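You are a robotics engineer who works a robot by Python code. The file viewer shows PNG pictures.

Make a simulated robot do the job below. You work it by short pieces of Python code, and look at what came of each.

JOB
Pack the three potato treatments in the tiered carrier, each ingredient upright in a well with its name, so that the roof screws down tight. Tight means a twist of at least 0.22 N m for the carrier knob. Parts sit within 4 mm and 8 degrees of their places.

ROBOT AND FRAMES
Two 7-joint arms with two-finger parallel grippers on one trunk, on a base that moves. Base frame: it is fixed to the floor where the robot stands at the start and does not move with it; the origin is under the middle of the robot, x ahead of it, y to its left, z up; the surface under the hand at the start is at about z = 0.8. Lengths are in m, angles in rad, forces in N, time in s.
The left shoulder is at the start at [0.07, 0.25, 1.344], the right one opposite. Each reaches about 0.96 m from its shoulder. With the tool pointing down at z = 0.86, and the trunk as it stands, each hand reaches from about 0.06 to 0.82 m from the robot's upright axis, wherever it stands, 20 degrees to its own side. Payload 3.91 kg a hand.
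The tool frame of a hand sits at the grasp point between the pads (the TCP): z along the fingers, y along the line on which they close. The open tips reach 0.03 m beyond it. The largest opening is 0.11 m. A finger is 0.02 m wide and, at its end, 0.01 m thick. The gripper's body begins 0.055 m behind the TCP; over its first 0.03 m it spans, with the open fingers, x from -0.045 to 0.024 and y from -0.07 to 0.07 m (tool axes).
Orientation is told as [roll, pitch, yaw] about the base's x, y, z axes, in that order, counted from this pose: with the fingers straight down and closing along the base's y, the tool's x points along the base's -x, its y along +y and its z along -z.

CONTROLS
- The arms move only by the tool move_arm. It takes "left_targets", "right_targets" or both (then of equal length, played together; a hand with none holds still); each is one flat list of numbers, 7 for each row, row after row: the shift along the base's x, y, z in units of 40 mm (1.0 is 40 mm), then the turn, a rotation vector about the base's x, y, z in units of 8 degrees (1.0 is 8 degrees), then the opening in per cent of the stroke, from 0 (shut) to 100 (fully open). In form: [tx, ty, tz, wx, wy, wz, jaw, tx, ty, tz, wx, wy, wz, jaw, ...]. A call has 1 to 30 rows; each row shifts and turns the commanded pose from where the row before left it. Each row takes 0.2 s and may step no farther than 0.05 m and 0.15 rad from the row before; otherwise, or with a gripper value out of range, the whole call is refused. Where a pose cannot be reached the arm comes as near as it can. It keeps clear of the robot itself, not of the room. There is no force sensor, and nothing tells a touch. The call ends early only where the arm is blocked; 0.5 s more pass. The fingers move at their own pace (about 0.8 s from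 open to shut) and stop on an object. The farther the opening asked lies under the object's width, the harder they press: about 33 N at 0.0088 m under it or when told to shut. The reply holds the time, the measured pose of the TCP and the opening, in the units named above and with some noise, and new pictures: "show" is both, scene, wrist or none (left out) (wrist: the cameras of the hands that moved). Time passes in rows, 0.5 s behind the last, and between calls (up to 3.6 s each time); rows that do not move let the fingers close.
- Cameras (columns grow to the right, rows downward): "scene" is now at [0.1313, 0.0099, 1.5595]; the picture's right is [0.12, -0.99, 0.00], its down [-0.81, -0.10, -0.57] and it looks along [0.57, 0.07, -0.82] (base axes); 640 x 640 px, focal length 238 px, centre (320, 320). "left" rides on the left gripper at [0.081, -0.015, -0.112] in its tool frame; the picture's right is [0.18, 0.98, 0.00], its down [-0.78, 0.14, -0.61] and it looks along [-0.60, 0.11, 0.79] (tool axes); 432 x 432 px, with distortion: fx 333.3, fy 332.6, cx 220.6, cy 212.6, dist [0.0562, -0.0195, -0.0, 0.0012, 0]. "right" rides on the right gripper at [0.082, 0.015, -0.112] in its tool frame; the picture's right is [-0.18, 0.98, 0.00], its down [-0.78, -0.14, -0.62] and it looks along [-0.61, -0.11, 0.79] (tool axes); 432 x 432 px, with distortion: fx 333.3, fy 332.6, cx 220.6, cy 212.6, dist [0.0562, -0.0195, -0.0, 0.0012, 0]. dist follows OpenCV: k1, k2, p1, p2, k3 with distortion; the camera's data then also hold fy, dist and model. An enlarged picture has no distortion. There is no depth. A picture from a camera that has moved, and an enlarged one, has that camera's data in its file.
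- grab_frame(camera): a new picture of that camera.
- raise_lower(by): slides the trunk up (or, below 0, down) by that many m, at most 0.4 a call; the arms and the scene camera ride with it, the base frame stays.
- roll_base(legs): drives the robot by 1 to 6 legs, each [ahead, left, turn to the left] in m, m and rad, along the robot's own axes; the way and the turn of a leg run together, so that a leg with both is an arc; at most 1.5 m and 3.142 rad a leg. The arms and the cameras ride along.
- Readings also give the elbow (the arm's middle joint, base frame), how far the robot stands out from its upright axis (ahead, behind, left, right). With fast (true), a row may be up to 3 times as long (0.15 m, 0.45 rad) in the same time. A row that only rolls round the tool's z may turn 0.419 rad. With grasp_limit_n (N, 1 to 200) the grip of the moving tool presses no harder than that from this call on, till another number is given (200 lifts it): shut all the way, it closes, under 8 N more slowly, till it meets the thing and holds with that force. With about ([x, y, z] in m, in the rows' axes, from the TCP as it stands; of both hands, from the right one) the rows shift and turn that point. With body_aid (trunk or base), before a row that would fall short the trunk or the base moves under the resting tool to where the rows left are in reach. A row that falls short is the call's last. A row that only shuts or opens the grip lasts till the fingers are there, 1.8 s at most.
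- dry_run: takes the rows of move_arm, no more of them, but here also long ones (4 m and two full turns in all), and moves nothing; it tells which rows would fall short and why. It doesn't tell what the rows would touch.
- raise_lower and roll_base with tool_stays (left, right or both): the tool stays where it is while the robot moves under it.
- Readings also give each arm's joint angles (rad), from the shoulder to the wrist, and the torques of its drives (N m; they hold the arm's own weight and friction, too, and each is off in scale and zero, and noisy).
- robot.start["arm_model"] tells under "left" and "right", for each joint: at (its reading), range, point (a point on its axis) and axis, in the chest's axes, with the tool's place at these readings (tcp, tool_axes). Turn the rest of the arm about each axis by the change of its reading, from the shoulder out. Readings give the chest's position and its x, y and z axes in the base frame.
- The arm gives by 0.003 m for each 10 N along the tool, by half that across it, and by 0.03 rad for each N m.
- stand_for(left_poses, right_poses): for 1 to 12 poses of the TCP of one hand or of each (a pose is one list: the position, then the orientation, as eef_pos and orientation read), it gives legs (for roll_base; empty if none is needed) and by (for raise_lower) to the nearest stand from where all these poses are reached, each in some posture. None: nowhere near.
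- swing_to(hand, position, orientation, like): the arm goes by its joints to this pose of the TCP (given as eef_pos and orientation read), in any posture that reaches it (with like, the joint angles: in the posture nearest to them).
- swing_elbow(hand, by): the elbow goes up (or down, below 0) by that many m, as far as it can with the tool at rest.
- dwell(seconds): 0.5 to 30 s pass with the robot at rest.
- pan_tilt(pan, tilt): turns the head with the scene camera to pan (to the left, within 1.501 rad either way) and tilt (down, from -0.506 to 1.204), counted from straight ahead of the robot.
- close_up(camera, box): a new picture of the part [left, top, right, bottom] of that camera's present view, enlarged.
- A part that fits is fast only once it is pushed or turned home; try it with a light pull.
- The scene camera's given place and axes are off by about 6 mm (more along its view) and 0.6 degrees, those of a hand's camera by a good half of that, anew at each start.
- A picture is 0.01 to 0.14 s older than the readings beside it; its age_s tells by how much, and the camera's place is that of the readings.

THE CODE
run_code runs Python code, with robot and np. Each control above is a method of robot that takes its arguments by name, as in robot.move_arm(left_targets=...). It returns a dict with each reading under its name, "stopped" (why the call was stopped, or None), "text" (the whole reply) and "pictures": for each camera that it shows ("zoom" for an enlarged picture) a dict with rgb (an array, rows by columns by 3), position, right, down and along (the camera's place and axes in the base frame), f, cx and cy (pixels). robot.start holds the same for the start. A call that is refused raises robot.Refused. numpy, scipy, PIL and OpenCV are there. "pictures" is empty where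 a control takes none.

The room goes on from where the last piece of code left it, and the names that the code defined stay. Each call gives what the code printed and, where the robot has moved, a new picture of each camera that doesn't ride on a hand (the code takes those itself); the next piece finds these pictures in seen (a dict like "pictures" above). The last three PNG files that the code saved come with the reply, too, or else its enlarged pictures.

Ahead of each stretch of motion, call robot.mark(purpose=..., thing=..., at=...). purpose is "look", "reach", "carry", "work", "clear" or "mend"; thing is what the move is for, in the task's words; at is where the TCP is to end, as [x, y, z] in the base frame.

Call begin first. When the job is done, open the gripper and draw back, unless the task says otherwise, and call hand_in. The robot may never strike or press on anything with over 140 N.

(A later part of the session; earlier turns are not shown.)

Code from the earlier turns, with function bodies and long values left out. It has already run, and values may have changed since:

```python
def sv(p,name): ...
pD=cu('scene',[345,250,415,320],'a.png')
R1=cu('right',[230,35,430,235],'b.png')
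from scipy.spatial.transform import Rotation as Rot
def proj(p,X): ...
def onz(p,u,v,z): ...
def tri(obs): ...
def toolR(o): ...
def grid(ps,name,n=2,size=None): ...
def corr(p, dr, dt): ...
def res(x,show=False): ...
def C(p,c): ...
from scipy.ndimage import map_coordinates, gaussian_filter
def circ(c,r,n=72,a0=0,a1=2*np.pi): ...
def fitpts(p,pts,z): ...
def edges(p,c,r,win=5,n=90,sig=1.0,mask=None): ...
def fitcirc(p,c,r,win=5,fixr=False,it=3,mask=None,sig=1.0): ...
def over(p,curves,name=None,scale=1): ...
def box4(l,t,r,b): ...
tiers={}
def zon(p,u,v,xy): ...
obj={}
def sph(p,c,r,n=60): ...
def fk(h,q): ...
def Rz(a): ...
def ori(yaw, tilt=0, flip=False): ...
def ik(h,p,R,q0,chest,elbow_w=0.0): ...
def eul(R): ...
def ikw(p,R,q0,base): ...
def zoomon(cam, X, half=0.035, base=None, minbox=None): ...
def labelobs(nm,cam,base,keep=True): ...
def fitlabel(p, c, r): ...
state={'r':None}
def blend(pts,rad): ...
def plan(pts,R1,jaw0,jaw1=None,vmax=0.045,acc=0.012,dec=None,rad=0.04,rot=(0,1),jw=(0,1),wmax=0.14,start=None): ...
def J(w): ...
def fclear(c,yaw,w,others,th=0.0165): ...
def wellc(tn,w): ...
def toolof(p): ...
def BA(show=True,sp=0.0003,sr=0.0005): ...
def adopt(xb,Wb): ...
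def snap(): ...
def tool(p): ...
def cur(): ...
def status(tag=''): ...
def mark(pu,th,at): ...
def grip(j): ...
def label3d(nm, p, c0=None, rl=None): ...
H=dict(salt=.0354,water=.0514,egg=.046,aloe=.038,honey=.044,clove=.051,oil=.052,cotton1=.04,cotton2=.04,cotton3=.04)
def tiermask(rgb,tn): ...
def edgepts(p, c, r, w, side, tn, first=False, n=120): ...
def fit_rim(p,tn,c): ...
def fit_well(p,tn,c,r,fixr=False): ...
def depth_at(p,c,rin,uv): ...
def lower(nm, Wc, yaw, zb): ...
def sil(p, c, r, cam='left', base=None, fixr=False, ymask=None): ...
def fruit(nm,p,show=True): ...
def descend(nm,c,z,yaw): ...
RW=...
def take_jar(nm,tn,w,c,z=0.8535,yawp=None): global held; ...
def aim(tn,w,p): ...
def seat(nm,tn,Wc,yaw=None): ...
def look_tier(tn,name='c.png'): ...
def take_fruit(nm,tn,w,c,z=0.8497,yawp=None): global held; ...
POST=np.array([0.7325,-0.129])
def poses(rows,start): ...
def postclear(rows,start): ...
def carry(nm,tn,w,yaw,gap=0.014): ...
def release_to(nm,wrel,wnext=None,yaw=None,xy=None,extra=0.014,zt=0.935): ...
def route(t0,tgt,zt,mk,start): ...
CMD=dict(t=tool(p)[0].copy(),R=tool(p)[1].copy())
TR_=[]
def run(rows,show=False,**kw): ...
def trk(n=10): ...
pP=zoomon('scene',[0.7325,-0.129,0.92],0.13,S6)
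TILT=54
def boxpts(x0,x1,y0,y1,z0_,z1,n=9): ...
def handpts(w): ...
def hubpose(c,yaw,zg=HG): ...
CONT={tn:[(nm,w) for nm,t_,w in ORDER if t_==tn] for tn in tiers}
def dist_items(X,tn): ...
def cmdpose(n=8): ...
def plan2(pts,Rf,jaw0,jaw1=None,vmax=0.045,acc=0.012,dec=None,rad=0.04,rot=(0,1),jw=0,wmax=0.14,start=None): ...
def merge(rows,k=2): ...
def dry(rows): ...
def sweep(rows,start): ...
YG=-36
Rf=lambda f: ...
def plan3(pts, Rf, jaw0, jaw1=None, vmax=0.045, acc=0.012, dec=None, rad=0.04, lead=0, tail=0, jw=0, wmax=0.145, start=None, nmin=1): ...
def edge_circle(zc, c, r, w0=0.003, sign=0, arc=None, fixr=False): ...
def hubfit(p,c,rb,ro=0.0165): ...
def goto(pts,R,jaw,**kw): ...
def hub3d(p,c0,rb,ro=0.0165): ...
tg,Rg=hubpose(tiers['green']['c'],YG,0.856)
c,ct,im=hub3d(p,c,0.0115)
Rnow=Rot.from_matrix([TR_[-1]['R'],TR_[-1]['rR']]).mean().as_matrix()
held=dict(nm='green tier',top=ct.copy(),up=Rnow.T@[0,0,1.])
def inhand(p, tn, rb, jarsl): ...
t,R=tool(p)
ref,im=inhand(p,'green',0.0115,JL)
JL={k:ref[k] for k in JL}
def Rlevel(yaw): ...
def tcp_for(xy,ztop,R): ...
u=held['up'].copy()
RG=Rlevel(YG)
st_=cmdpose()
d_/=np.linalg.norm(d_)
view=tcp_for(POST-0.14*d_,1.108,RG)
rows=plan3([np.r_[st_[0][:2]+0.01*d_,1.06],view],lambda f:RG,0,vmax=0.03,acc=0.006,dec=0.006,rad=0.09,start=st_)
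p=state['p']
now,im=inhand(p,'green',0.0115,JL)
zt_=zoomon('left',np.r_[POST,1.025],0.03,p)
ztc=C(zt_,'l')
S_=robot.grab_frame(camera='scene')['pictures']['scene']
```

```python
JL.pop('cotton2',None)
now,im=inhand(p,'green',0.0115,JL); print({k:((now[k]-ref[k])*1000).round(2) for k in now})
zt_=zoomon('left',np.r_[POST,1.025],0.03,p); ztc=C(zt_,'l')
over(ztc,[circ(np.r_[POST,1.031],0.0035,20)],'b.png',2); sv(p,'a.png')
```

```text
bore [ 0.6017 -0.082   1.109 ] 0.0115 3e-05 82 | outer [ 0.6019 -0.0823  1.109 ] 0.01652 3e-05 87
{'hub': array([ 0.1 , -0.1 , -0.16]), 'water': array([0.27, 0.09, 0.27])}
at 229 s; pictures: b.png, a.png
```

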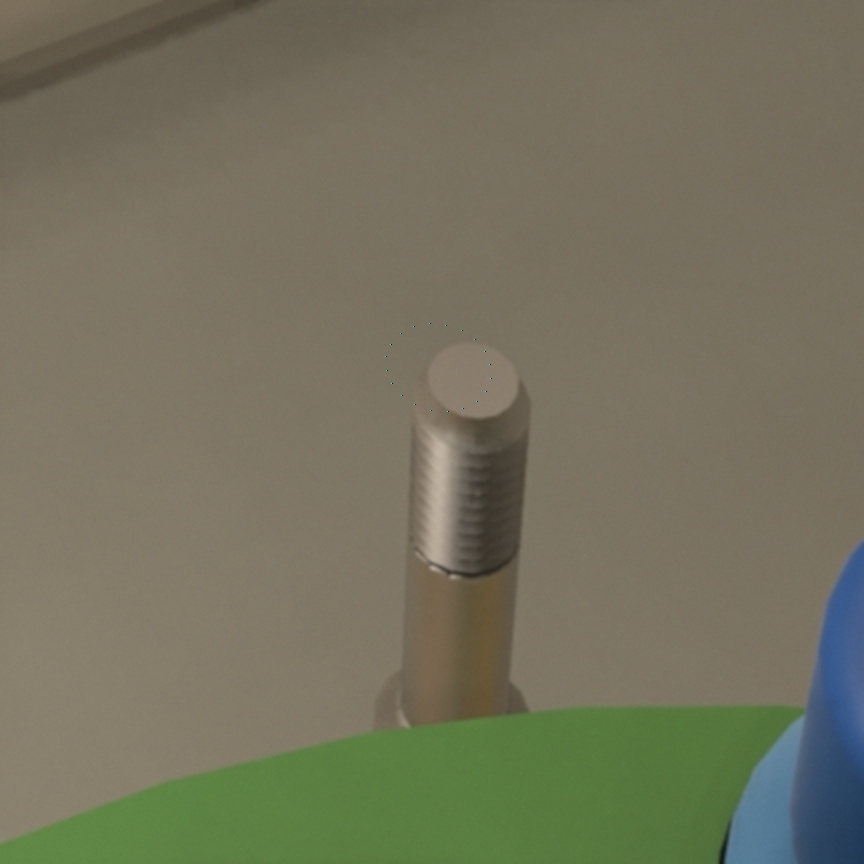

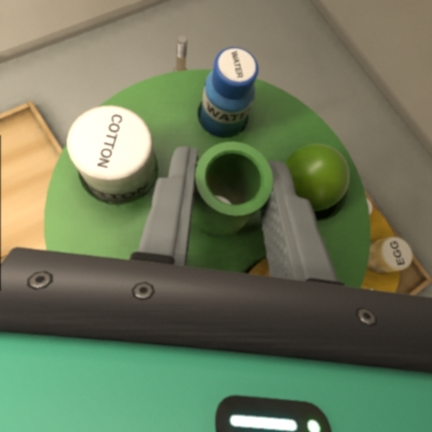

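```python
print(onz(ztc,236.5,190,1.031),onz(ztc,236.5,190,1.033))
for o_ in ([(ztc,236.5,190),(C(pD,'s'),400,89),(C(pP,'s'),356,173)],[(ztc,236.5,190),(C(pD,'s'),400,89),(C(pP,'s'),356,173),(C(R1,'r'),290.5,401)]): print(tri(o_))
print(onz(C(pD,'s'),400,89,1.031),onz(C(pP,'s'),356,173,1.031))
for pp_,pts in ((pD,[(121,460),(260,350),(452,495),(310,607)]),(pP,[(157,420),(240,335),(428,500),(340,590)])):
    for z in (0.811,0.813,0.815):
        q_=C(pp_,'s'); c_,r_,e=fitpts(q_,pts,z); print(z,fitcirc(q_,c_,r_,4)[:3])
t,R=tool(p); e=TR_[-1]; print('cam',t,'cmd',cmdpose()[0],'axis tilt',R@held['up'],e['rR']@held['up'])
```

```text
[ 0.7308 -0.1307  1.031 ] [ 0.7293 -0.1298  1.033 ]
(array([ 0.7254, -0.127 ,  1.0379]), [0.0004, 0.0011, 0.0008])
(array([ 0.7311, -0.1291,  1.0322]), [0.0015, 0.0014, 0.0008, 0.0008])
[ 0.7322 -0.1279  1.031 ] [ 0.7331 -0.1291  1.031 ]
0.811 (array([ 0.7343, -0.1281,  0.811 ]), np.float64(0.07102397527830487), 0.00017445165750130942)
0.813 (array([ 0.7327, -0.1277,  0.813 ]), np.float64(0.0708348705431027), 0.0001740600978101456)
0.815 (array([ 0.7311, -0.1273,  0.815 ]), np.float64(0.07064576508046541), 0.00017366829739590833)
0.811 (array([ 0.7343, -0.1291,  0.811 ]), np.float64(0.0709980580976538), 0.00019433792921428467)
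0.813 (array([ 0.7329, -0.1288,  0.813 ]), np.float64(0.07081900765155709), 0.00019368614178818383)
0.815 (array([ 0.7316, -0.1284,  0.815 ]), np.float64(0.07063995589178497), 0.00019303506575665125)
cam [ 0.5923 -0.0753  1.1056] cmd [ 0.5919 -0.0736  1.1046] axis tilt [0.0065 0.0085 0.9999] [0.0079 0.0068 0.9999]
at 229 s; pictures: none, as the robot has not moved
```

```python
POST=np.array([0.7315,-0.1290])
def meas():
    e=TR_[-1]; return (e['cam']+e['read']+[-0.001,-0.0003,0.0016])/2,Rot.from_matrix([e['R'],e['rR']]).mean().as_matrix()
def levelfix(R,gain=1.0):
    u=R@held['up']; return Rot.from_rotvec(gain*np.cross(u,[0,0,1.])).as_matrix()@R
t0,R0_=meas(); t0=(t0+cmdpose()[0])/2; R1_=levelfix(R0_,0.8)
a=tcp_for(POST,1.108,R1_); b=tcp_for(POST,1.034,R1_)
r1=plan3([a],lambda f:R1_,0,vmax=0.028,acc=0.006,dec=0.005,start=(t0,R0_)); r2=plan3([b],lambda f:R1_,0,vmax=0.014,acc=0.003,dec=0.005,start=(a,R1_))
rows=np.vstack([r1,r2]); print(len(r1),len(r2),dry(rows))
run(rows); status(b); trk(1); p=state['p']; print(state['r']['left_joint torques'],'tilt',meas()[1]@held['up'])
now,im=inhand(p,'green',0.0115,JL); print({k:((now[k]-ref[k])*1000).round(2) for k in now})
t,R=tool(p); zc=C(zoomon('left',t+R@held['top'],0.026,p),'l'); over(zc,[circ(np.r_[POST,1.032],0.003,20)],'b.png',2); sv(p,'a.png')
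```

```text
10 9 every row is in reach
[ 0.722  -0.1219  1.0306] t 233.5 cam-pos [ 0.7216 -0.1211  1.0297] read [0.7234, -0.1214, 1.0281] ori [-0.008  0.933  2.506] w 0.0319 q [0.934, 0.604, -1.278, 1.794, 0.297, -0.976, -2.133]
233.5 cam-cmd [ 1.5 -1.6 -0.4] read-cmd [ 3.3 -1.9 -2. ] rot [-1.4  4.7  0.1]
[23.12, 1.48, 6.66, 5.67, -0.84, 0.86, -0.02] tilt [-0.0012 -0.0041  1.    ]
bore [ 0.731  -0.1278  1.0331] 0.01149 2e-05 83 | outer [ 0.7312 -0.1281  1.0331] 0.01649 3e-05 88
{'hub': array([-0.03, -0.1 ,  0.05]), 'water': array([ 0.16, -0.03,  0.37])}
at 234 s; pictures: scene, b.png, a.png
```

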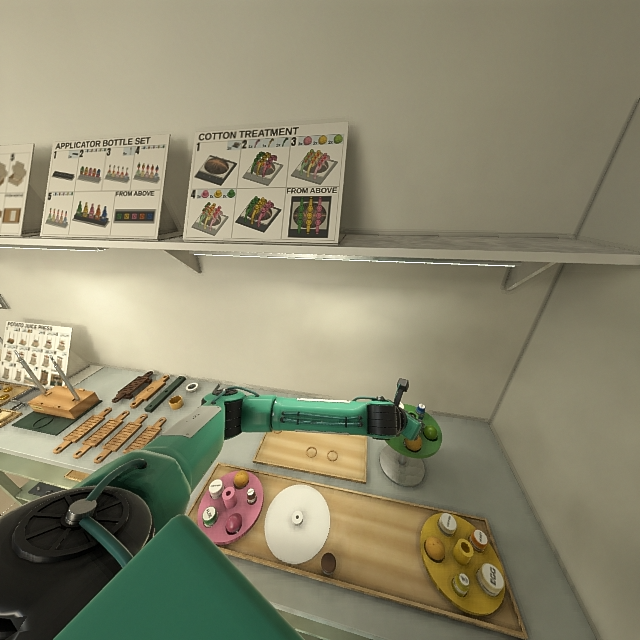

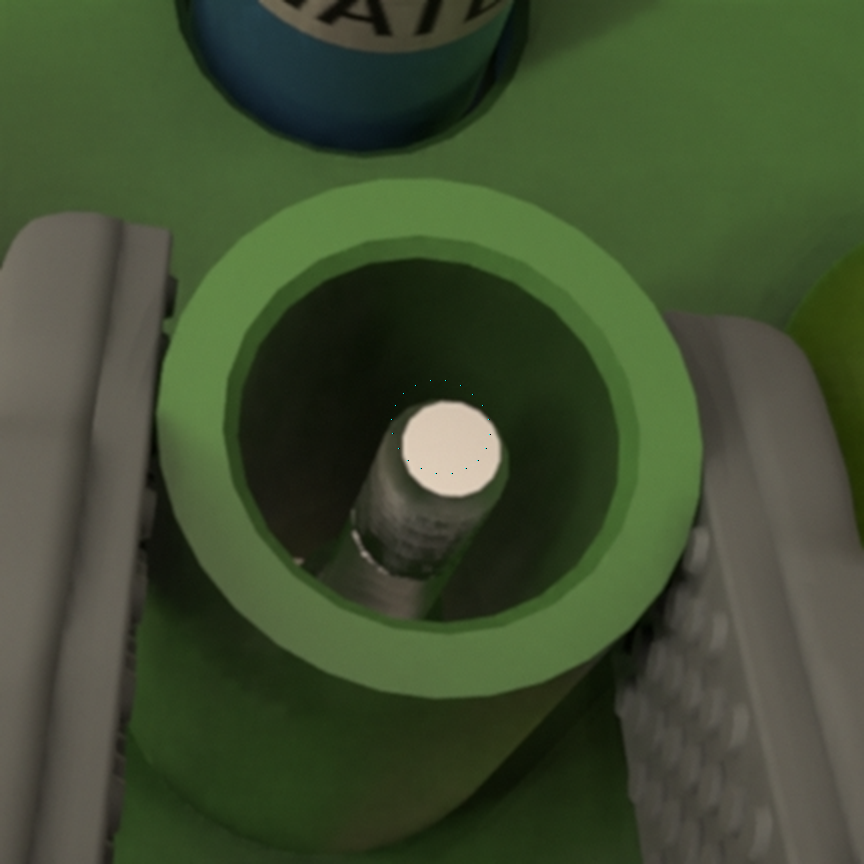

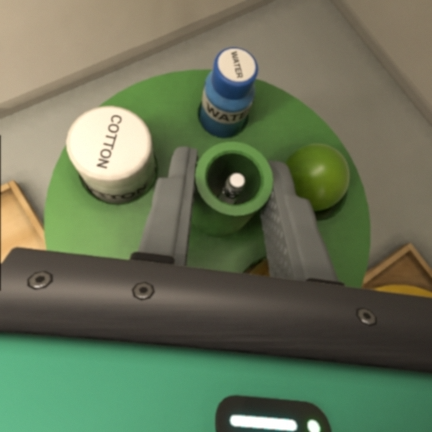

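```python
ct_,r_,e,n=edge_circle(zc,onz(zc,225.5,224,1.032),0.003,0.001,-1); print(ct_,r_,e,n)
uv=proj(zc,ct_)[0]; TIPOBS=[(ztc,236.5,190),(zc,*uv)]
print(tri(TIPOBS),tri(TIPOBS+[(C(pD,'s'),400,89),(C(pP,'s'),356,173),(C(R1,'r'),290.5,401)]))
t,R=tool(p); hubc=t+R@now['hub']
for z in (1.030,1.032,1.034): print(z,((onz(zc,*uv,z)-hubc)*1000).round(2))
```

```text
[ 0.7301 -0.1289  1.032 ] 0.003073749322353703 2.3825463919385868e-05 91
(array([ 0.73  , -0.1295,  1.032 ]), [0.0006, 0.0006]) (array([ 0.7304, -0.1289,  1.0327]), [0.0013, 0.0006, 0.0014, 0.0009, 0.0012])
1.03 [-0.74 -1.49 -3.  ]
1.032 [-1.21 -0.77 -1.  ]
1.034 [-1.68 -0.04  1.  ]
at 234 s; pictures: none, as the robot has not moved
```

```python
POST=np.array([0.7305,-0.1291]); ZTIP=1.032
def slide(dxy,dz,gain=0.7,vmax=0.016,acc=0.004,dec=0.004,first=0.006):
    # shift the hub's axis by dxy, level it about the hub's middle, and sink by dz
    t0,R0_=meas(); R1_=levelfix(R0_,gain); mid=held['top']-0.0*held['up']
    a=t0+R0_@mid-R1_@mid+np.r_[dxy,0]
    rows=plan3([a+[0,0,-min(first,abs(dz)/2)],a+[0,0,dz]],lambda f:R1_,0,vmax=vmax,acc=acc,dec=dec,rad=0.003,start=(t0,R0_))
    n=len(rows); w=rows[:,3:6].sum(0); rows[:,3:6]=0; k=min(3,n); rows[:k,3:6]=w/k
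    run(rows); status(); trk(1); print(state['r']['left_joint torques'],'tilt',meas()[1]@held['up'])
slide([-0.001,-0.0004],0.939-1.0331); p=state['p']
t,R=tool(p); hubc=t+R@held['top']; print(hubc)
zc=C(zoomon('left',hubc,0.03,p),'l'); over(zc,[circ(hubc,0.0165,60),circ(np.r_[hubc[:2],0.934],0.0085,40),circ(np.r_[hubc[:2],0.95],0.006,30)],'b.png',2); sv(p,'a.png')
S_=robot.grab_frame(camera='scene')['pictures']['scene']; sv(zoomon('scene',np.r_[POST,0.97],0.14,S_),'c.png')
```

```text
t 235.9 cam-pos [ 0.72   -0.1218  0.9374] read [0.7209, -0.121, 0.9355] ori [-0.005  0.933  2.508] w 0.0319 q [0.815, 0.555, -1.311, 1.641, 0.134, -0.826, -2.068]
235.9 cam-cmd [ 0.9 -1.9  1.4] read-cmd [ 1.8 -1.1 -0.5] rot [-0.1  5.  -1. ]
[21.98, 1.69, 6.42, 6.73, -0.77, 0.94, -0.04] tilt [-0.0006 -0.0033  1.    ]
[ 0.7296 -0.1289  0.9408]
at 236 s; pictures: scene, b.png, a.png, c.png
```

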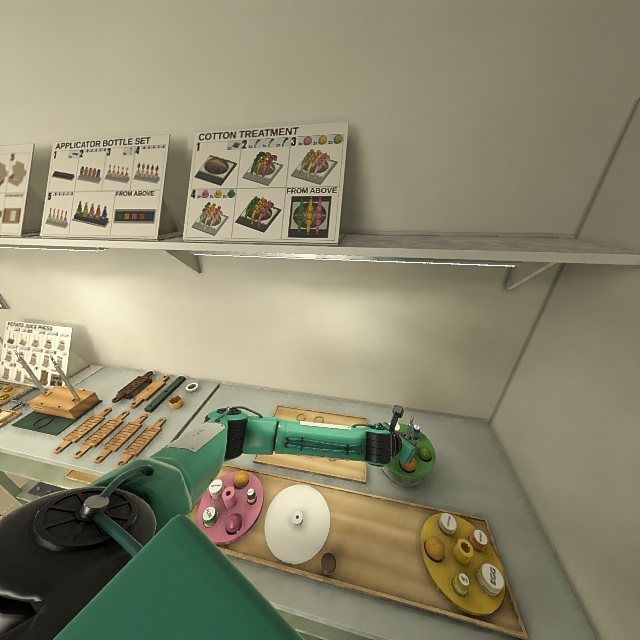

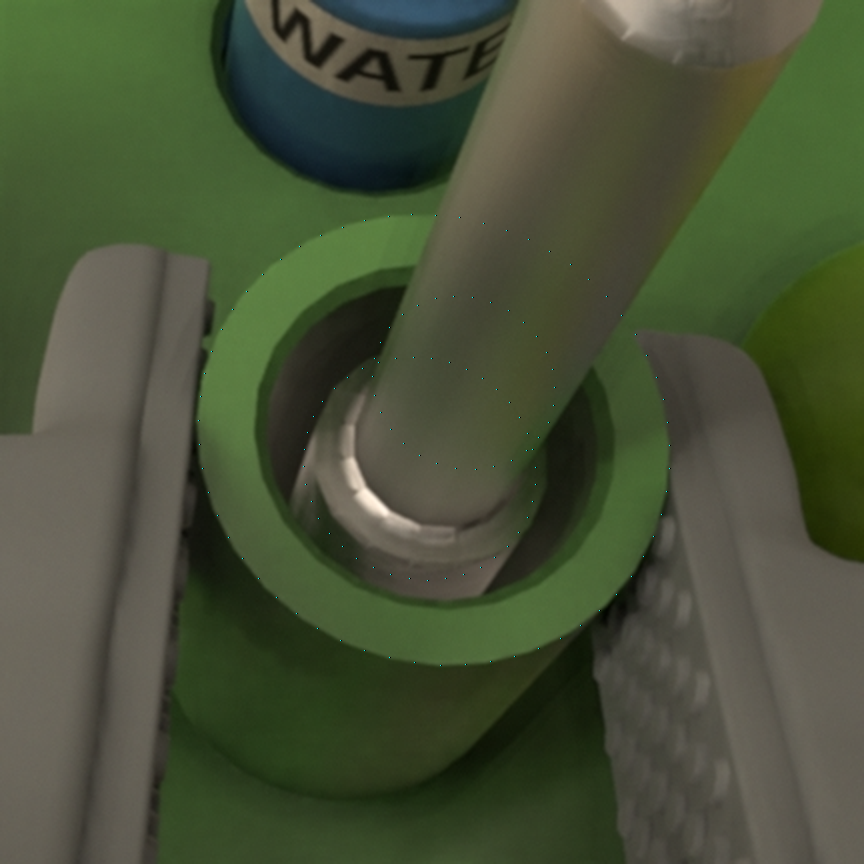

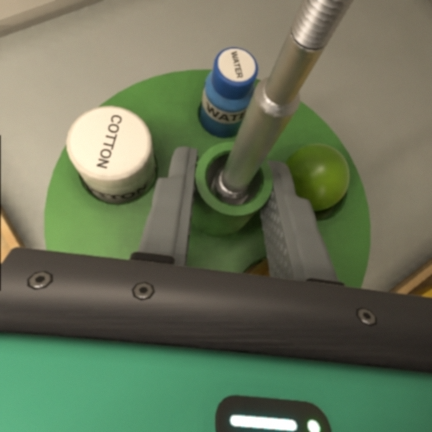

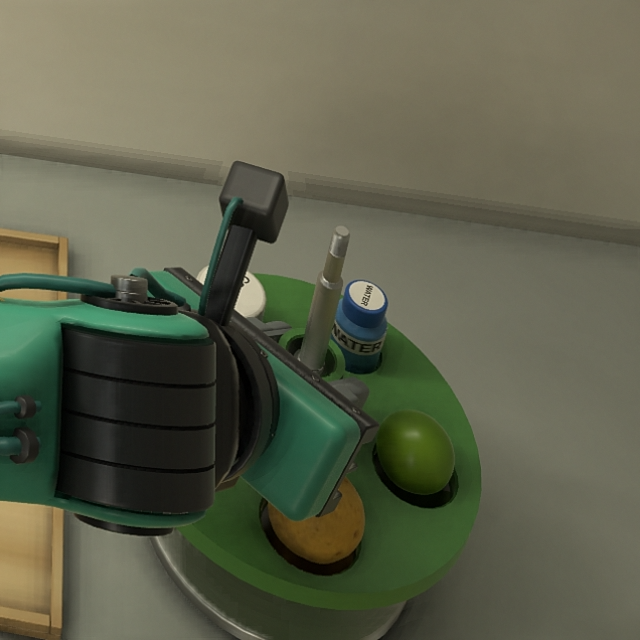

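```python
zt_now=(meas()[0]+meas()[1]@held['top'])[2]; print(zt_now)
slide([-0.0001,-0.0002],0.8765-zt_now,gain=0.5,vmax=0.010,acc=0.003,dec=0.003); p=state['p']
t,R=tool(p); hubc=t+R@held['top']; print(hubc)
zc=C(zoomon('left',hubc,0.03,p),'l'); over(zc,[circ(hubc,0.0165,60)],'b.png',2); sv(p,'a.png')
S_=robot.grab_frame(camera='scene')['pictures']['scene']; sv(zoomon('scene',np.r_[POST,0.88],0.14,S_),'c.png')
```

```text
0.9406388135710029
 t 238.0 cam-pos [ 0.7206 -0.1222  0.8743] read [0.7224, -0.1212, 0.8722] ori [-0.004  0.937  2.509] w 0.0319 q [0.728, 0.503, -1.3, 1.497, 0.019, -0.71, -2.03]
238.0 cam-cmd [ 1.6 -2.   2.4] read-cmd [ 3.4 -1.1  0.3] rot [-1.3  1.8 -0.6]
[18.47, 1.41, 4.39, 5.84, -0.31, 0.31, -0.08] tilt [-0.0027 -0.0003  1.    ]
[ 0.7302 -0.1293  0.8777]
at 238 s; pictures: scene, b.png, a.png, c.png
```

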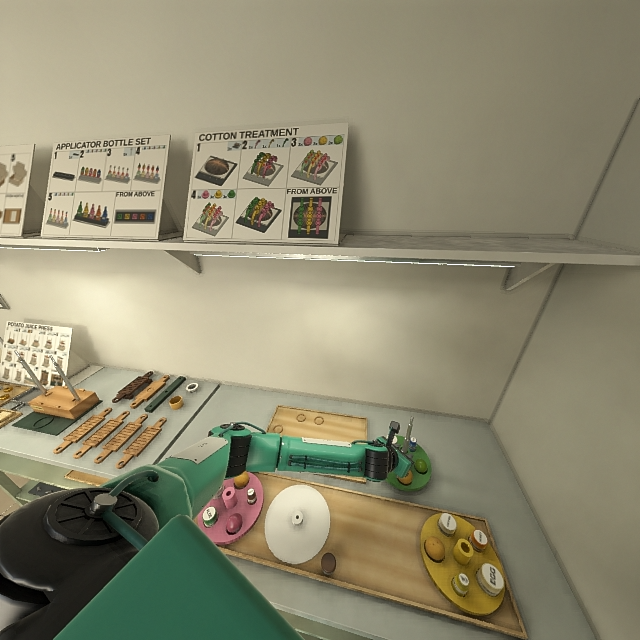

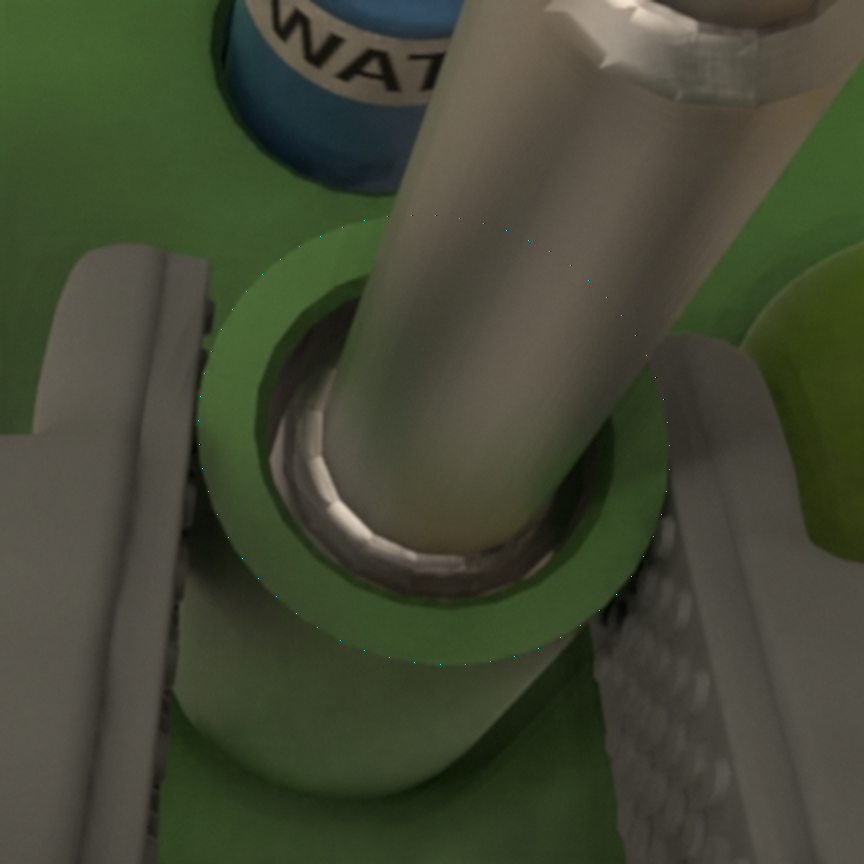

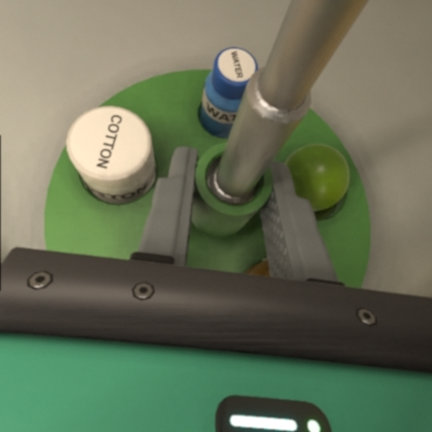

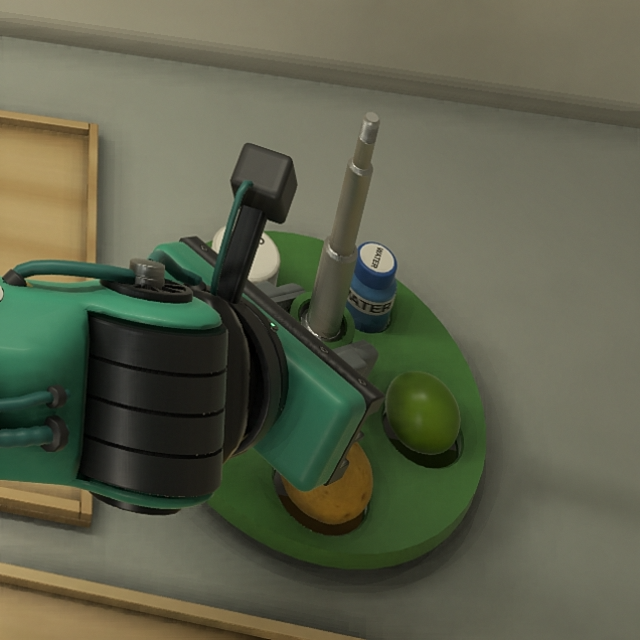

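```python
mark('clear','green tier',meas()[0]-0.07*meas()[1][:,2])
run(grip(J(0.042))); status(); p=state['p']; t,R=tool(p)
print('water moved',((label3d('water',p,t+R@JL['water'])[1]-now['water'])*1000).round(2)); sv(p,'a.png')
for y in (-36,-40,-44,-48,-52):
  for zg in (0.856,0.8575):
    t,R=hubpose(tiers['yellow']['c'],y,zg); P={k:t+v@R.T for k,v in handpts(0.042).items()}
    print(y,zg,{k:dist_items(v,'yellow') for k,v in P.items() if k in('tips','fing','body')})
```

```text
t 238.6 cam-pos [ 0.7204 -0.1203  0.8713] read [0.7198, -0.1208, 0.8722] ori [0.    0.936 2.514] w 0.0419 q [0.726, 0.503, -1.3, 1.496, 0.019, -0.707, -2.028]
water moved [ 2.22  0.1  -1.1 ]
-36 0.856 {'tips': ('egg', np.float64(5.9)), 'fing': ('oil', np.float64(6.9)), 'body': ('oil', np.float64(12.7))}
-36 0.8575 {'tips': ('egg', np.float64(5.9)), 'fing': ('oil', np.float64(8.1)), 'body': ('oil', np.float64(13.3))}
-40 0.856 {'tips': ('egg', np.float64(5.5)), 'fing': ('oil', np.float64(5.9)), 'body': ('oil', np.float64(14.1))}
-40 0.8575 {'tips': ('egg', np.float64(5.5)), 'fing': ('oil', np.float64(7.0)), 'body': ('oil', np.float64(14.9))}
-44 0.856 {'tips': ('egg', np.float64(4.8)), 'fing': ('oil', np.float64(4.7)), 'body': ('oil', np.float64(15.2))}
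-44 0.8575 {'tips': ('egg', np.float64(4.8)), 'fing': ('oil', np.float64(6.1)), 'body': ('oil', np.float64(16.3))}
-48 0.856 {'tips': ('egg', np.float64(3.9)), 'fing': ('oil', np.float64(3.5)), 'body': ('oil', np.float64(16.8))}
-48 0.8575 {'tips': ('egg', np.float64(3.9)), 'fing': ('oil', np.float64(4.6)), 'body': ('oil', np.float64(17.8))}
-52 0.856 {'tips': ('egg', np.float64(3.0)), 'fing': ('oil', np.float64(2.3)), 'body': ('oil', np.float64(18.8))}
-52 0.8575 {'tips': ('egg', np.float64(3.1)), 'fing': ('oil', np.float64(3.5)), 'body': ('oil', np.float64(19.7))}
at 239 s; pictures: scene, a.png
```

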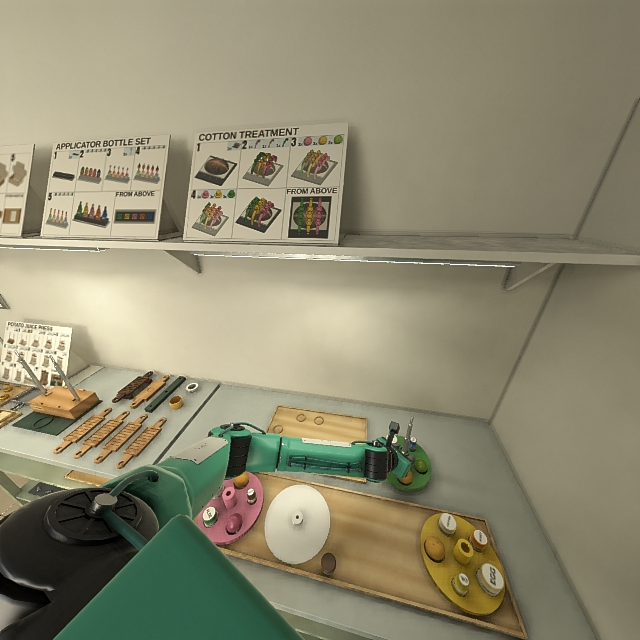

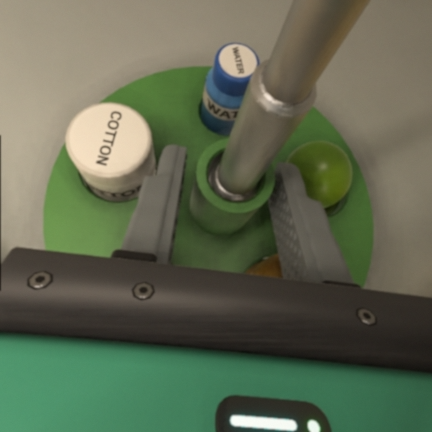

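```python
YY=-41; tgY,RY=hubpose(tiers['yellow']['c'],YY,0.857); pre=tgY+[0,0,0.040]
st_=cmdpose(); back=st_[0]-0.075*st_[1][:,2]
rows=plan3([back,np.r_[pre[:2],0.93],pre],lambda f:ori(YG+(YY-YG)*f,TILT,True),J(0.042),vmax=0.04,acc=0.008,dec=0.007,rad=[0.025,0.02],lead=4,tail=1,start=st_)
print(len(rows),sweep(rows[4:],poses(rows[:4],st_)[-1])); d=dry(rows); print(d); assert 'every' in d
mark('reach','yellow tier',tgY); run(rows); status(pre); print(state['r']['left_elbow']); trk(1); p=state['p']
c,ct,im=hub3d(p,np.r_[tiers['yellow']['c'][:2],0.87],0.0095); print(c,ct,'wanted',RY.T@(np.r_[tiers['yellow']['c'][:2],0.87]-pre)); grid([p,im],'a.png')
S_=robot.grab_frame(camera='scene')['pictures']['scene']; sv(zoomon('scene',np.r_[POST,0.88],0.14,S_),'c.png')
```

```text
13 (array([0.894, 0.896, 0.898, 0.901, 0.902, 0.904, 0.898, 0.887, 0.882]), np.float64(0.043))
every row is in reach
[ 0.5079 -0.2483  0.907 ] t 242.3 cam-pos [ 0.5081 -0.2477  0.9067] read [0.509, -0.2466, 0.9049] ori [-0.001  0.937  2.425] w 0.0419 q [0.599, 0.253, -1.41, 1.756, -0.206, -1.133, -1.974]
[0.4271, 0.2222, 1.0207]
242.3 cam-cmd [ 1.8 -1.4  0.5] read-cmd [ 2.7 -0.3 -1.3] rot [2.2 9.5 0.1]
bore [ 0.5171 -0.2558  0.87  ] 0.00946 9e-05 51 | outer [ 0.5171 -0.2565  0.87  ] 0.01649 3e-05 82
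[ 0.5171 -0.2565  0.8699] [-0.0222  0.0008  0.0319] wanted [-0.0218  0.      0.0329]
at 242 s; pictures: scene, a.png, c.png
```

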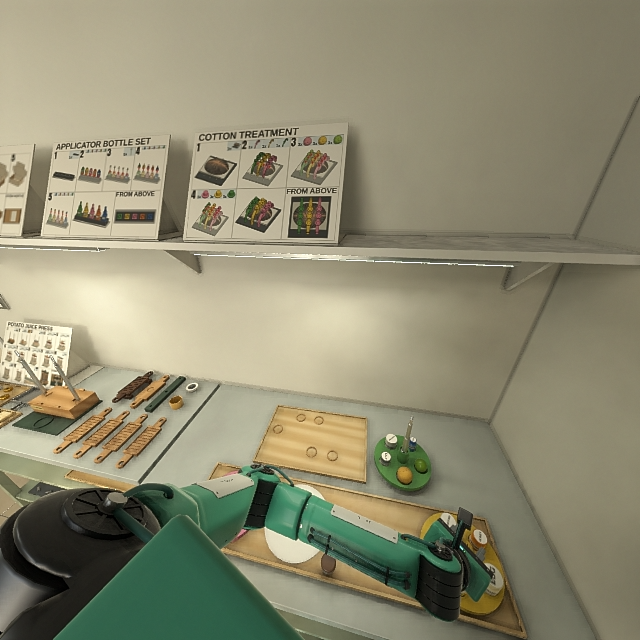

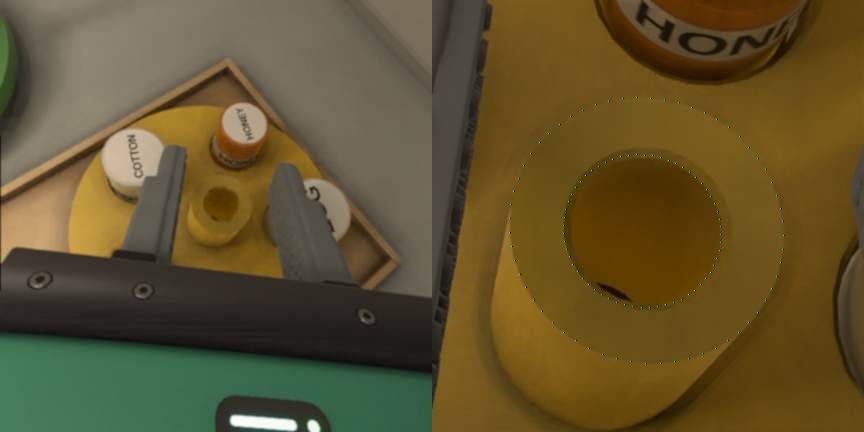

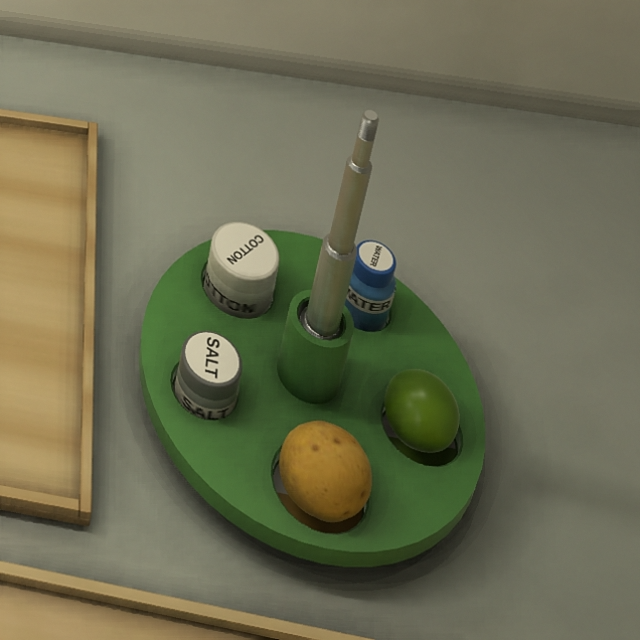

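```python
def survey(tn,c0,rot=0.0,name='c.png',items=None):
    S_=robot.grab_frame(camera='scene')['pictures']['scene']; z=zoomon('scene',np.array(c0)+[0,0,.015],0.125,S_); zc=C(z,'s')
    c,r_,e,n=fitcirc(zc,c0,0.09,4,fixr=True); print(tn,'rim',c,round(e,5),n); cv=[circ(c,0.09,200)]
    for nm,w in CONT[tn]:
        if items and nm not in items: continue
        a=tiers[tn]['ang'][w]+rot; W=c+0.059*np.array([np.cos(a),np.sin(a),0]); cv.append(circ(W,RW[w],60))
        try:
            if nm in H:
                zz=C(zoomon('scene',W+[0,0,H[nm]-.01],0.03,S_),'s'); k=fitlabel(zz,W+[0,0,H[nm]-.010],obj[nm]['rl'])[0]; cv.append(circ(k,obj[nm]['rl'],40))
            else:
                r0=obj[nm]['r']; k,r_,O,e,im=sil(S_,W+[0,0,r0-.010],r0,cam='scene'); k=O+(k-O)*(W[2]+r0-.010-O[2])/(k[2]-O[2]); cv.append(sph(zc,k,r_))
            print('  ',nm,((k-W)[:2]*1000).round(1),round(np.hypot(*(k-W)[:2])*1000,1))
        except Exception as ex: print('  ',nm,'no fit')
    over(zc,cv,name,2); return c
survey('green',[0.7315,-0.129,0.8285])
```

```text
green rim [ 0.7342 -0.1285  0.8285] 0.00013 79
   salt [ 0.8 -1.3] 1.5
   lime [3.5 1.4] 3.7
   water [ 1.9 -0.8] 2.1
   cotton2 [ 1.3 -1.2] 1.7
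   potato2 [ 0.3 -0.9] 1.0
at 242 s; pictures: c.png
```

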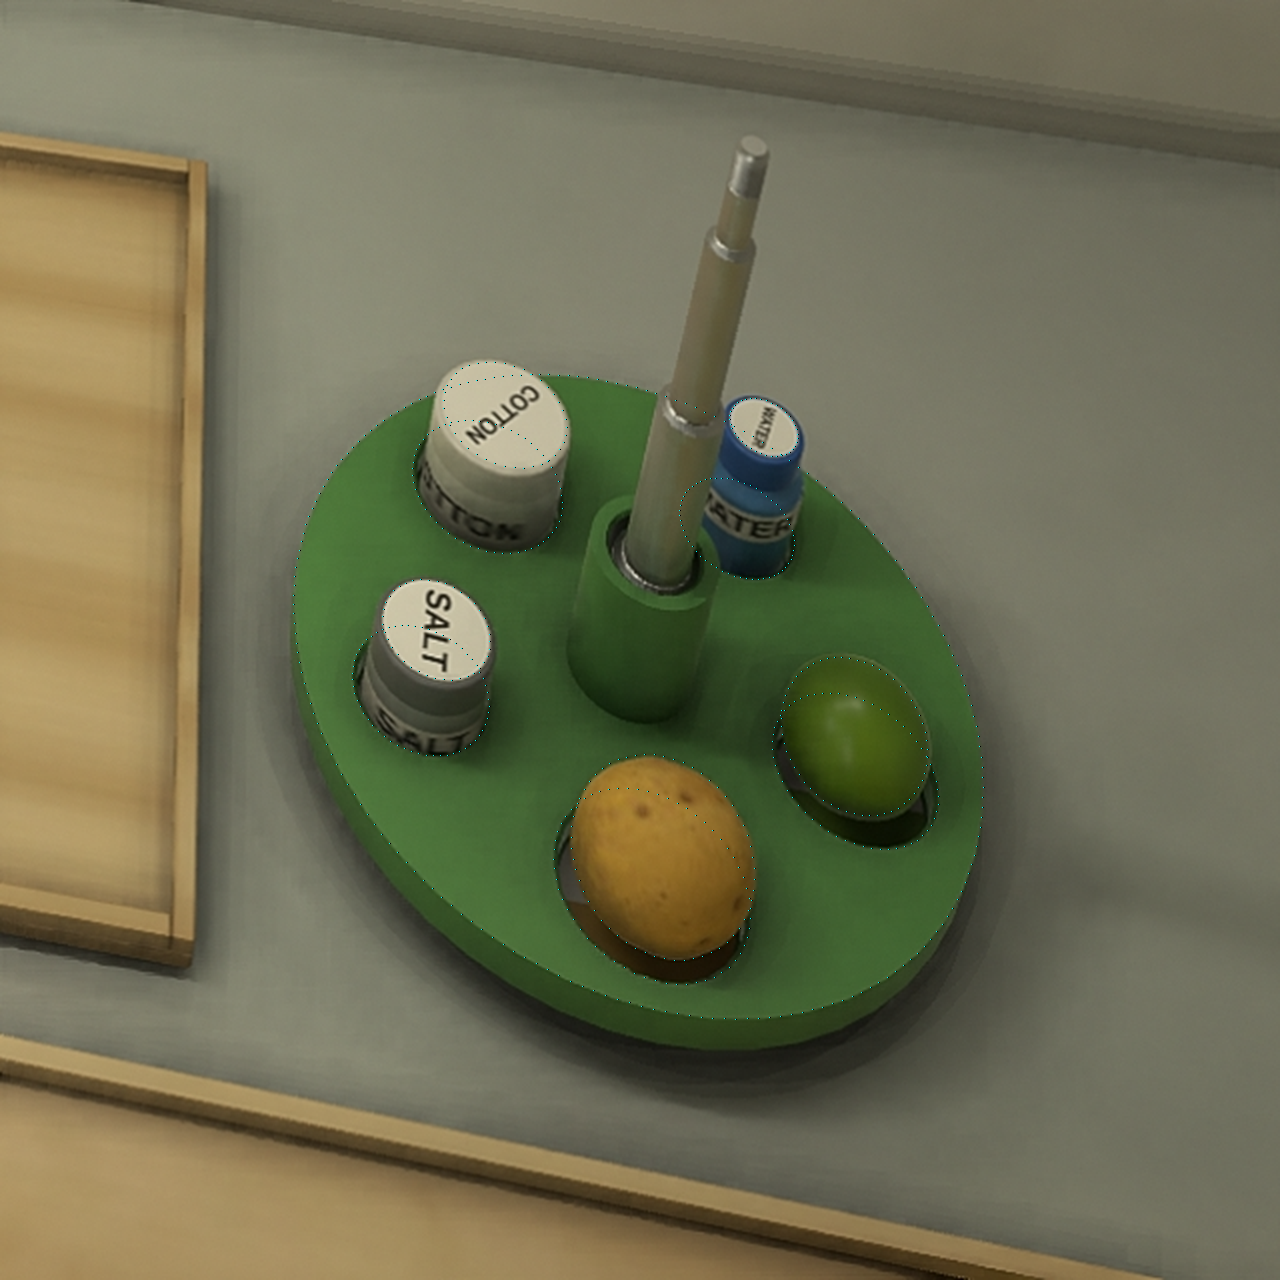

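```python
def grab_hub(tn,yaw,zg,w,rb,c_meas,jl):
    global held,JL,ref
    t,R=tool(state['p']); tc,Rc=cmdpose(5)
    cxy=(c_meas[:2]+(tc-t)[:2]+tiers[tn]['c'][:2])/2
    tg,Rg=hubpose(cxy,yaw,zg); tg=tg-0.0007*np.array([np.cos(np.radians(yaw)),np.sin(np.radians(yaw)),0])
    rows=plan3([np.r_[tg[:2],tc[2]-0.008],tg],lambda f:Rg,J(w),vmax=0.012,acc=0.006,dec=0.005,rad=0.004,start=(tc,Rc)); run(rows); status(tg); trk(1); p=state['p']
    c,ct,im=hub3d(p,np.r_[cxy,0.87],rb); want=Rg.T@(np.r_[cxy,0.87]-tg); print(ct,'wanted',want); grid([p,im],'a.png'); assert np.linalg.norm(ct-want)<0.004
    Rnow=meas()[1]
    run(grip(0)); status(); p=state['p']; c,ct,im=hub3d(p,c,rb); u=Rot.from_matrix([Rnow,meas()[1]]).mean().as_matrix().T@[0,0,1.]; print('up',u); u[1]=0
    held=dict(nm=tn+' tier',top=ct.copy(),up=u/np.linalg.norm(u)); t,R=tool(p)
    JL={nm:R.T@(np.r_[wellc(tn,w_)[:2]+(c-tiers[tn]['c'])[:2],0.8125+H[nm]]-t) for nm,w_ in jl}
    ref,im=inhand(p,tn,rb,JL); print(ref); JL={k:ref[k] for k in JL}; grid([p,im],'a.png')
grab_hub('yellow',YY,0.857,0.042,0.0095,c,[('honey','honey')])
```

```text
[ 0.5066 -0.2474  0.867 ] t 244.0 cam-pos [ 0.5068 -0.2489  0.8673] read [0.5072, -0.247, 0.8644] ori [0.    0.937 2.425] w 0.0419 q [0.564, 0.243, -1.429, 1.665, -0.267, -1.054, -1.925]
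244.0 cam-cmd [ 1.6 -2.9  1.1] read-cmd [ 2.  -0.9 -1.8] rot [ 2.5  9.8 -1.6]
bore [ 0.5179 -0.2571  0.87  ] 0.00958 0.0001 56 | outer [ 0.5176 -0.2576  0.87  ] 0.01659 3e-05 91
[ 0.0108 -0.0007  0.0089] wanted [0.0109 0.     0.0099]
 t 244.5 cam-pos [ 0.5063 -0.2478  0.8681] read [0.5074, -0.2467, 0.8645] ori [0.008 0.94  2.431] w 0.0322 q [0.562, 0.244, -1.428, 1.665, -0.274, -1.049, -1.92]
bore [ 0.5168 -0.2563  0.8707] 0.00956 0.0001 53 | outer [ 0.5165 -0.2569  0.8707] 0.01657 3e-05 90
up [ 0.8072  0.0026 -0.5902]
bore [ 0.5161 -0.2563  0.8713] 0.00904 2e-05 80 | outer [ 0.5163 -0.2567  0.8713] 0.0165 3e-05 90
{'hub': array([0.0104, 0.0001, 0.0089]), 'honey': array([0.034 , 0.0099, 0.0642])}
at 245 s; pictures: scene, a.png
```

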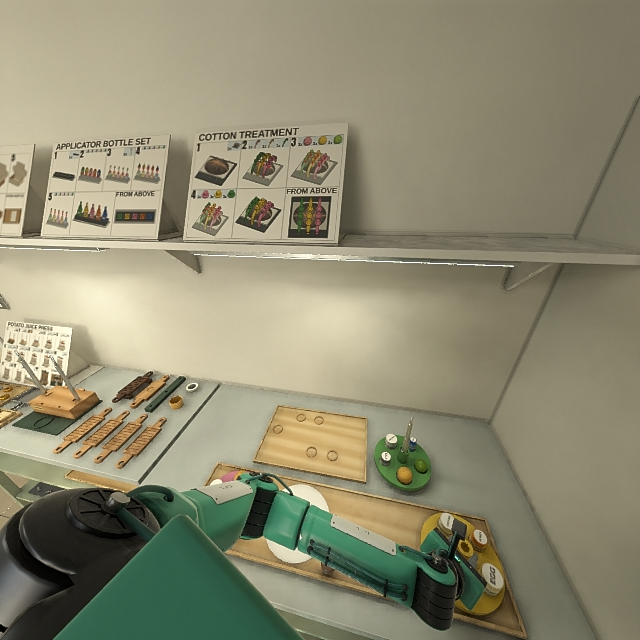

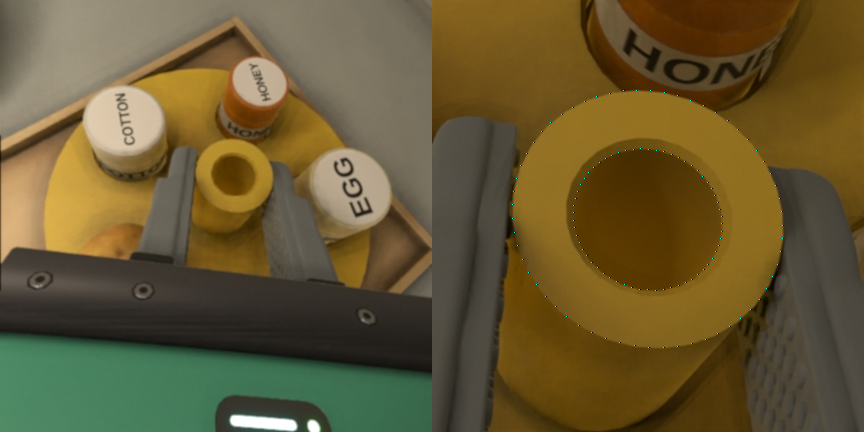

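```python
def offs(E):
    dt=np.mean([(e['cam']+e['read']+[-0.001,-0.0003,0.0016])/2-e['cmd'] for e in E],0)
    dr=np.mean([(Rot.from_matrix(e['R']@e['cR'].T).as_rotvec()+Rot.from_matrix(e['rR']@e['cR'].T).as_rotvec())/2 for e in E],0); return dt,dr
LOADED=offs([e for e in TR_ if e['time'] in (233.5,235.9)]); print(LOADED)
held['top']=ref['hub'].copy()
def startL(): return CMD['t']+LOADED[0],Rot.from_rotvec(LOADED[1]).as_matrix()@CMD['R']
def tiersweep(rows,start):
    w=1
    for t,R in poses(rows,start):
        h=t+R@held['top']; dd=np.hypot(*(h[:2]-POST))
        if h[2]-0.062<ZTIP+0.008: w=min(w,dd-0.09-0.009)
    return round(w,3)
POST=np.array([0.7305,-0.1290])
RY1=Rlevel(-38); st_=startL(); h0=st_[0]+st_[1]@held['top']; d_=POST-h0[:2]; d_/=np.linalg.norm(d_)
a=tcp_for(POST,1.108,RY1); b=tcp_for(POST,1.035,RY1)
r1=plan3([np.r_[st_[0][:2],0.93],np.r_[st_[0][:2]+0.035*d_,a[2]+0.004],a],lambda f:Rlevel(YY+(-38-YY)*f),0,vmax=0.03,acc=0.005,dec=0.005,rad=[0.03,0.075],lead=3,tail=3,start=st_)
r2=plan3([b],lambda f:RY1,0,vmax=0.013,acc=0.003,dec=0.005,start=(a,RY1)); rows=np.vstack([r1,r2])
d=dry(rows); print(len(r1),len(r2),d,tiersweep(r1,st_),sweep(r1,st_)[1]); assert 'every' in d and tiersweep(r1,st_)>0.03
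mark('carry','yellow tier',tcp_for(POST,0.939,RY1))
run(r1); status(a); trk(1); p=state['p']; print('tilt',meas()[1]@held['up'],'hub',meas()[0]+meas()[1]@held['top'])
now,im=inhand(p,'yellow',0.009,JL); print({k:((now[k]-ref[k])*1000).round(2) for k in now}); grid([p,im],'a.png')
```

```text
(array([ 0.0014, -0.0017,  0.0004]), array([-0.0012,  0.0051, -0.0013]))
21 9 every row is in reach 0.085 0.184
[ 0.72   -0.1207  1.1049] t 249.7 cam-pos [ 0.722  -0.1199  1.1054] read [0.7223, -0.12, 1.1026] ori [0.002 0.936 2.482] w 0.0322 q [0.897, 0.583, -1.054, 1.88, 0.428, -1.11, -2.34]
249.7 cam-cmd [ 3.3 -0.9  0.9] read-cmd [ 3.6 -1.1 -1.9] rot [-0.1  8.7  0.4]
tilt [ 0.0043 -0.0003  1.    ] hub [ 0.7321 -0.1284  1.1079]
bore [ 0.7323 -0.1278  1.1085] 0.00901 2e-05 91 | outer [ 0.7325 -0.1281  1.1085] 0.01651 3e-05 88
{'hub': array([ 0.03, -0.04, -0.05]), 'honey': array([ 0.26, -0.14,  0.77])}
at 250 s; pictures: scene, a.png
```

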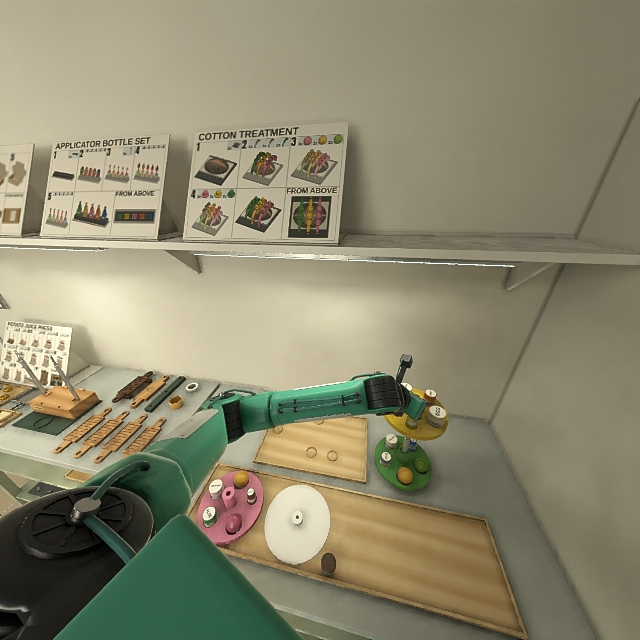

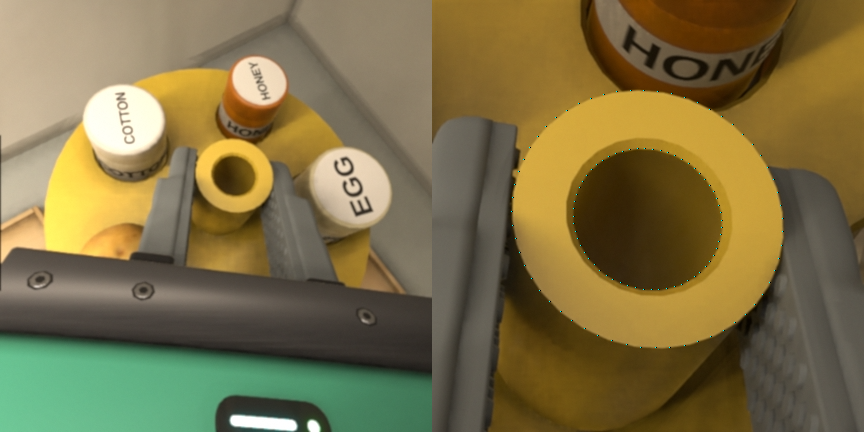

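```python
def tipview(tn,rb):
    global now
    p=state['p']; now,im=inhand(p,tn,rb,{}); t,R=tool(p); hubc=t+R@now['hub']; zc=C(zoomon('left',hubc,0.026,p),'l')
    g=gaussian_filter(zc['rgb'].astype(float).min(-1),3); U=proj(zc,np.r_[hubc[:2],ZTIP])[0]; yy,xx=np.mgrid[:432,:432]; g[np.hypot(xx-U[0],yy-U[1])>rb*zc['f']/0.14]=0
    m=g>0.8*g.max(); u0,v0=xx[m].mean(),yy[m].mean()
    ct_,r_,e,n=edge_circle(zc,onz(zc,u0,v0,ZTIP),0.00307,0.001,-1); print('tip',ct_,round(r_,5),n,'minus hub',((ct_-hubc)*1000).round(2),'slip',((now['hub']-ref['hub'])*1000).round(2))
    over(zc,[circ(ct_,r_,30),circ(hubc,0.0165,60)],'b.png',2); sv(p,'a.png'); return (ct_-hubc)
r2[:2,0]-=0.0003/0.04
run(r2); status(b); trk(1); print(state['r']['left_joint torques'],'tilt',meas()[1]@held['up'])
dv=tipview('yellow',0.009)
```

```text
[ 0.72   -0.1207  1.0319] t 251.9 cam-pos [ 0.7207 -0.1204  1.0301] read [0.7217, -0.1201, 1.0295] ori [0.004 0.938 2.483] w 0.0322 q [0.801, 0.574, -1.1, 1.798, 0.311, -0.979, -2.307]
251.9 cam-cmd [ 2.7 -1.5 -1.4] read-cmd [ 3.6 -1.2 -2. ] rot [-2.2  7.7  0.3]
[22.33, 0.63, 6.02, 7.1, -0.73, 1.21, -0.04] tilt [0.0038 0.0007 1.    ]
bore [ 0.731  -0.1283  1.0332] 0.00901 3e-05 90 | outer [ 0.7312 -0.1287  1.0332] 0.01651 3e-05 88
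tip [ 0.73   -0.1295  1.032 ] 0.00306 91 minus hub [-1.24 -0.81 -1.32] slip [ 0.06 -0.05 -0.1 ]
at 252 s; pictures: scene, b.png, a.png
```

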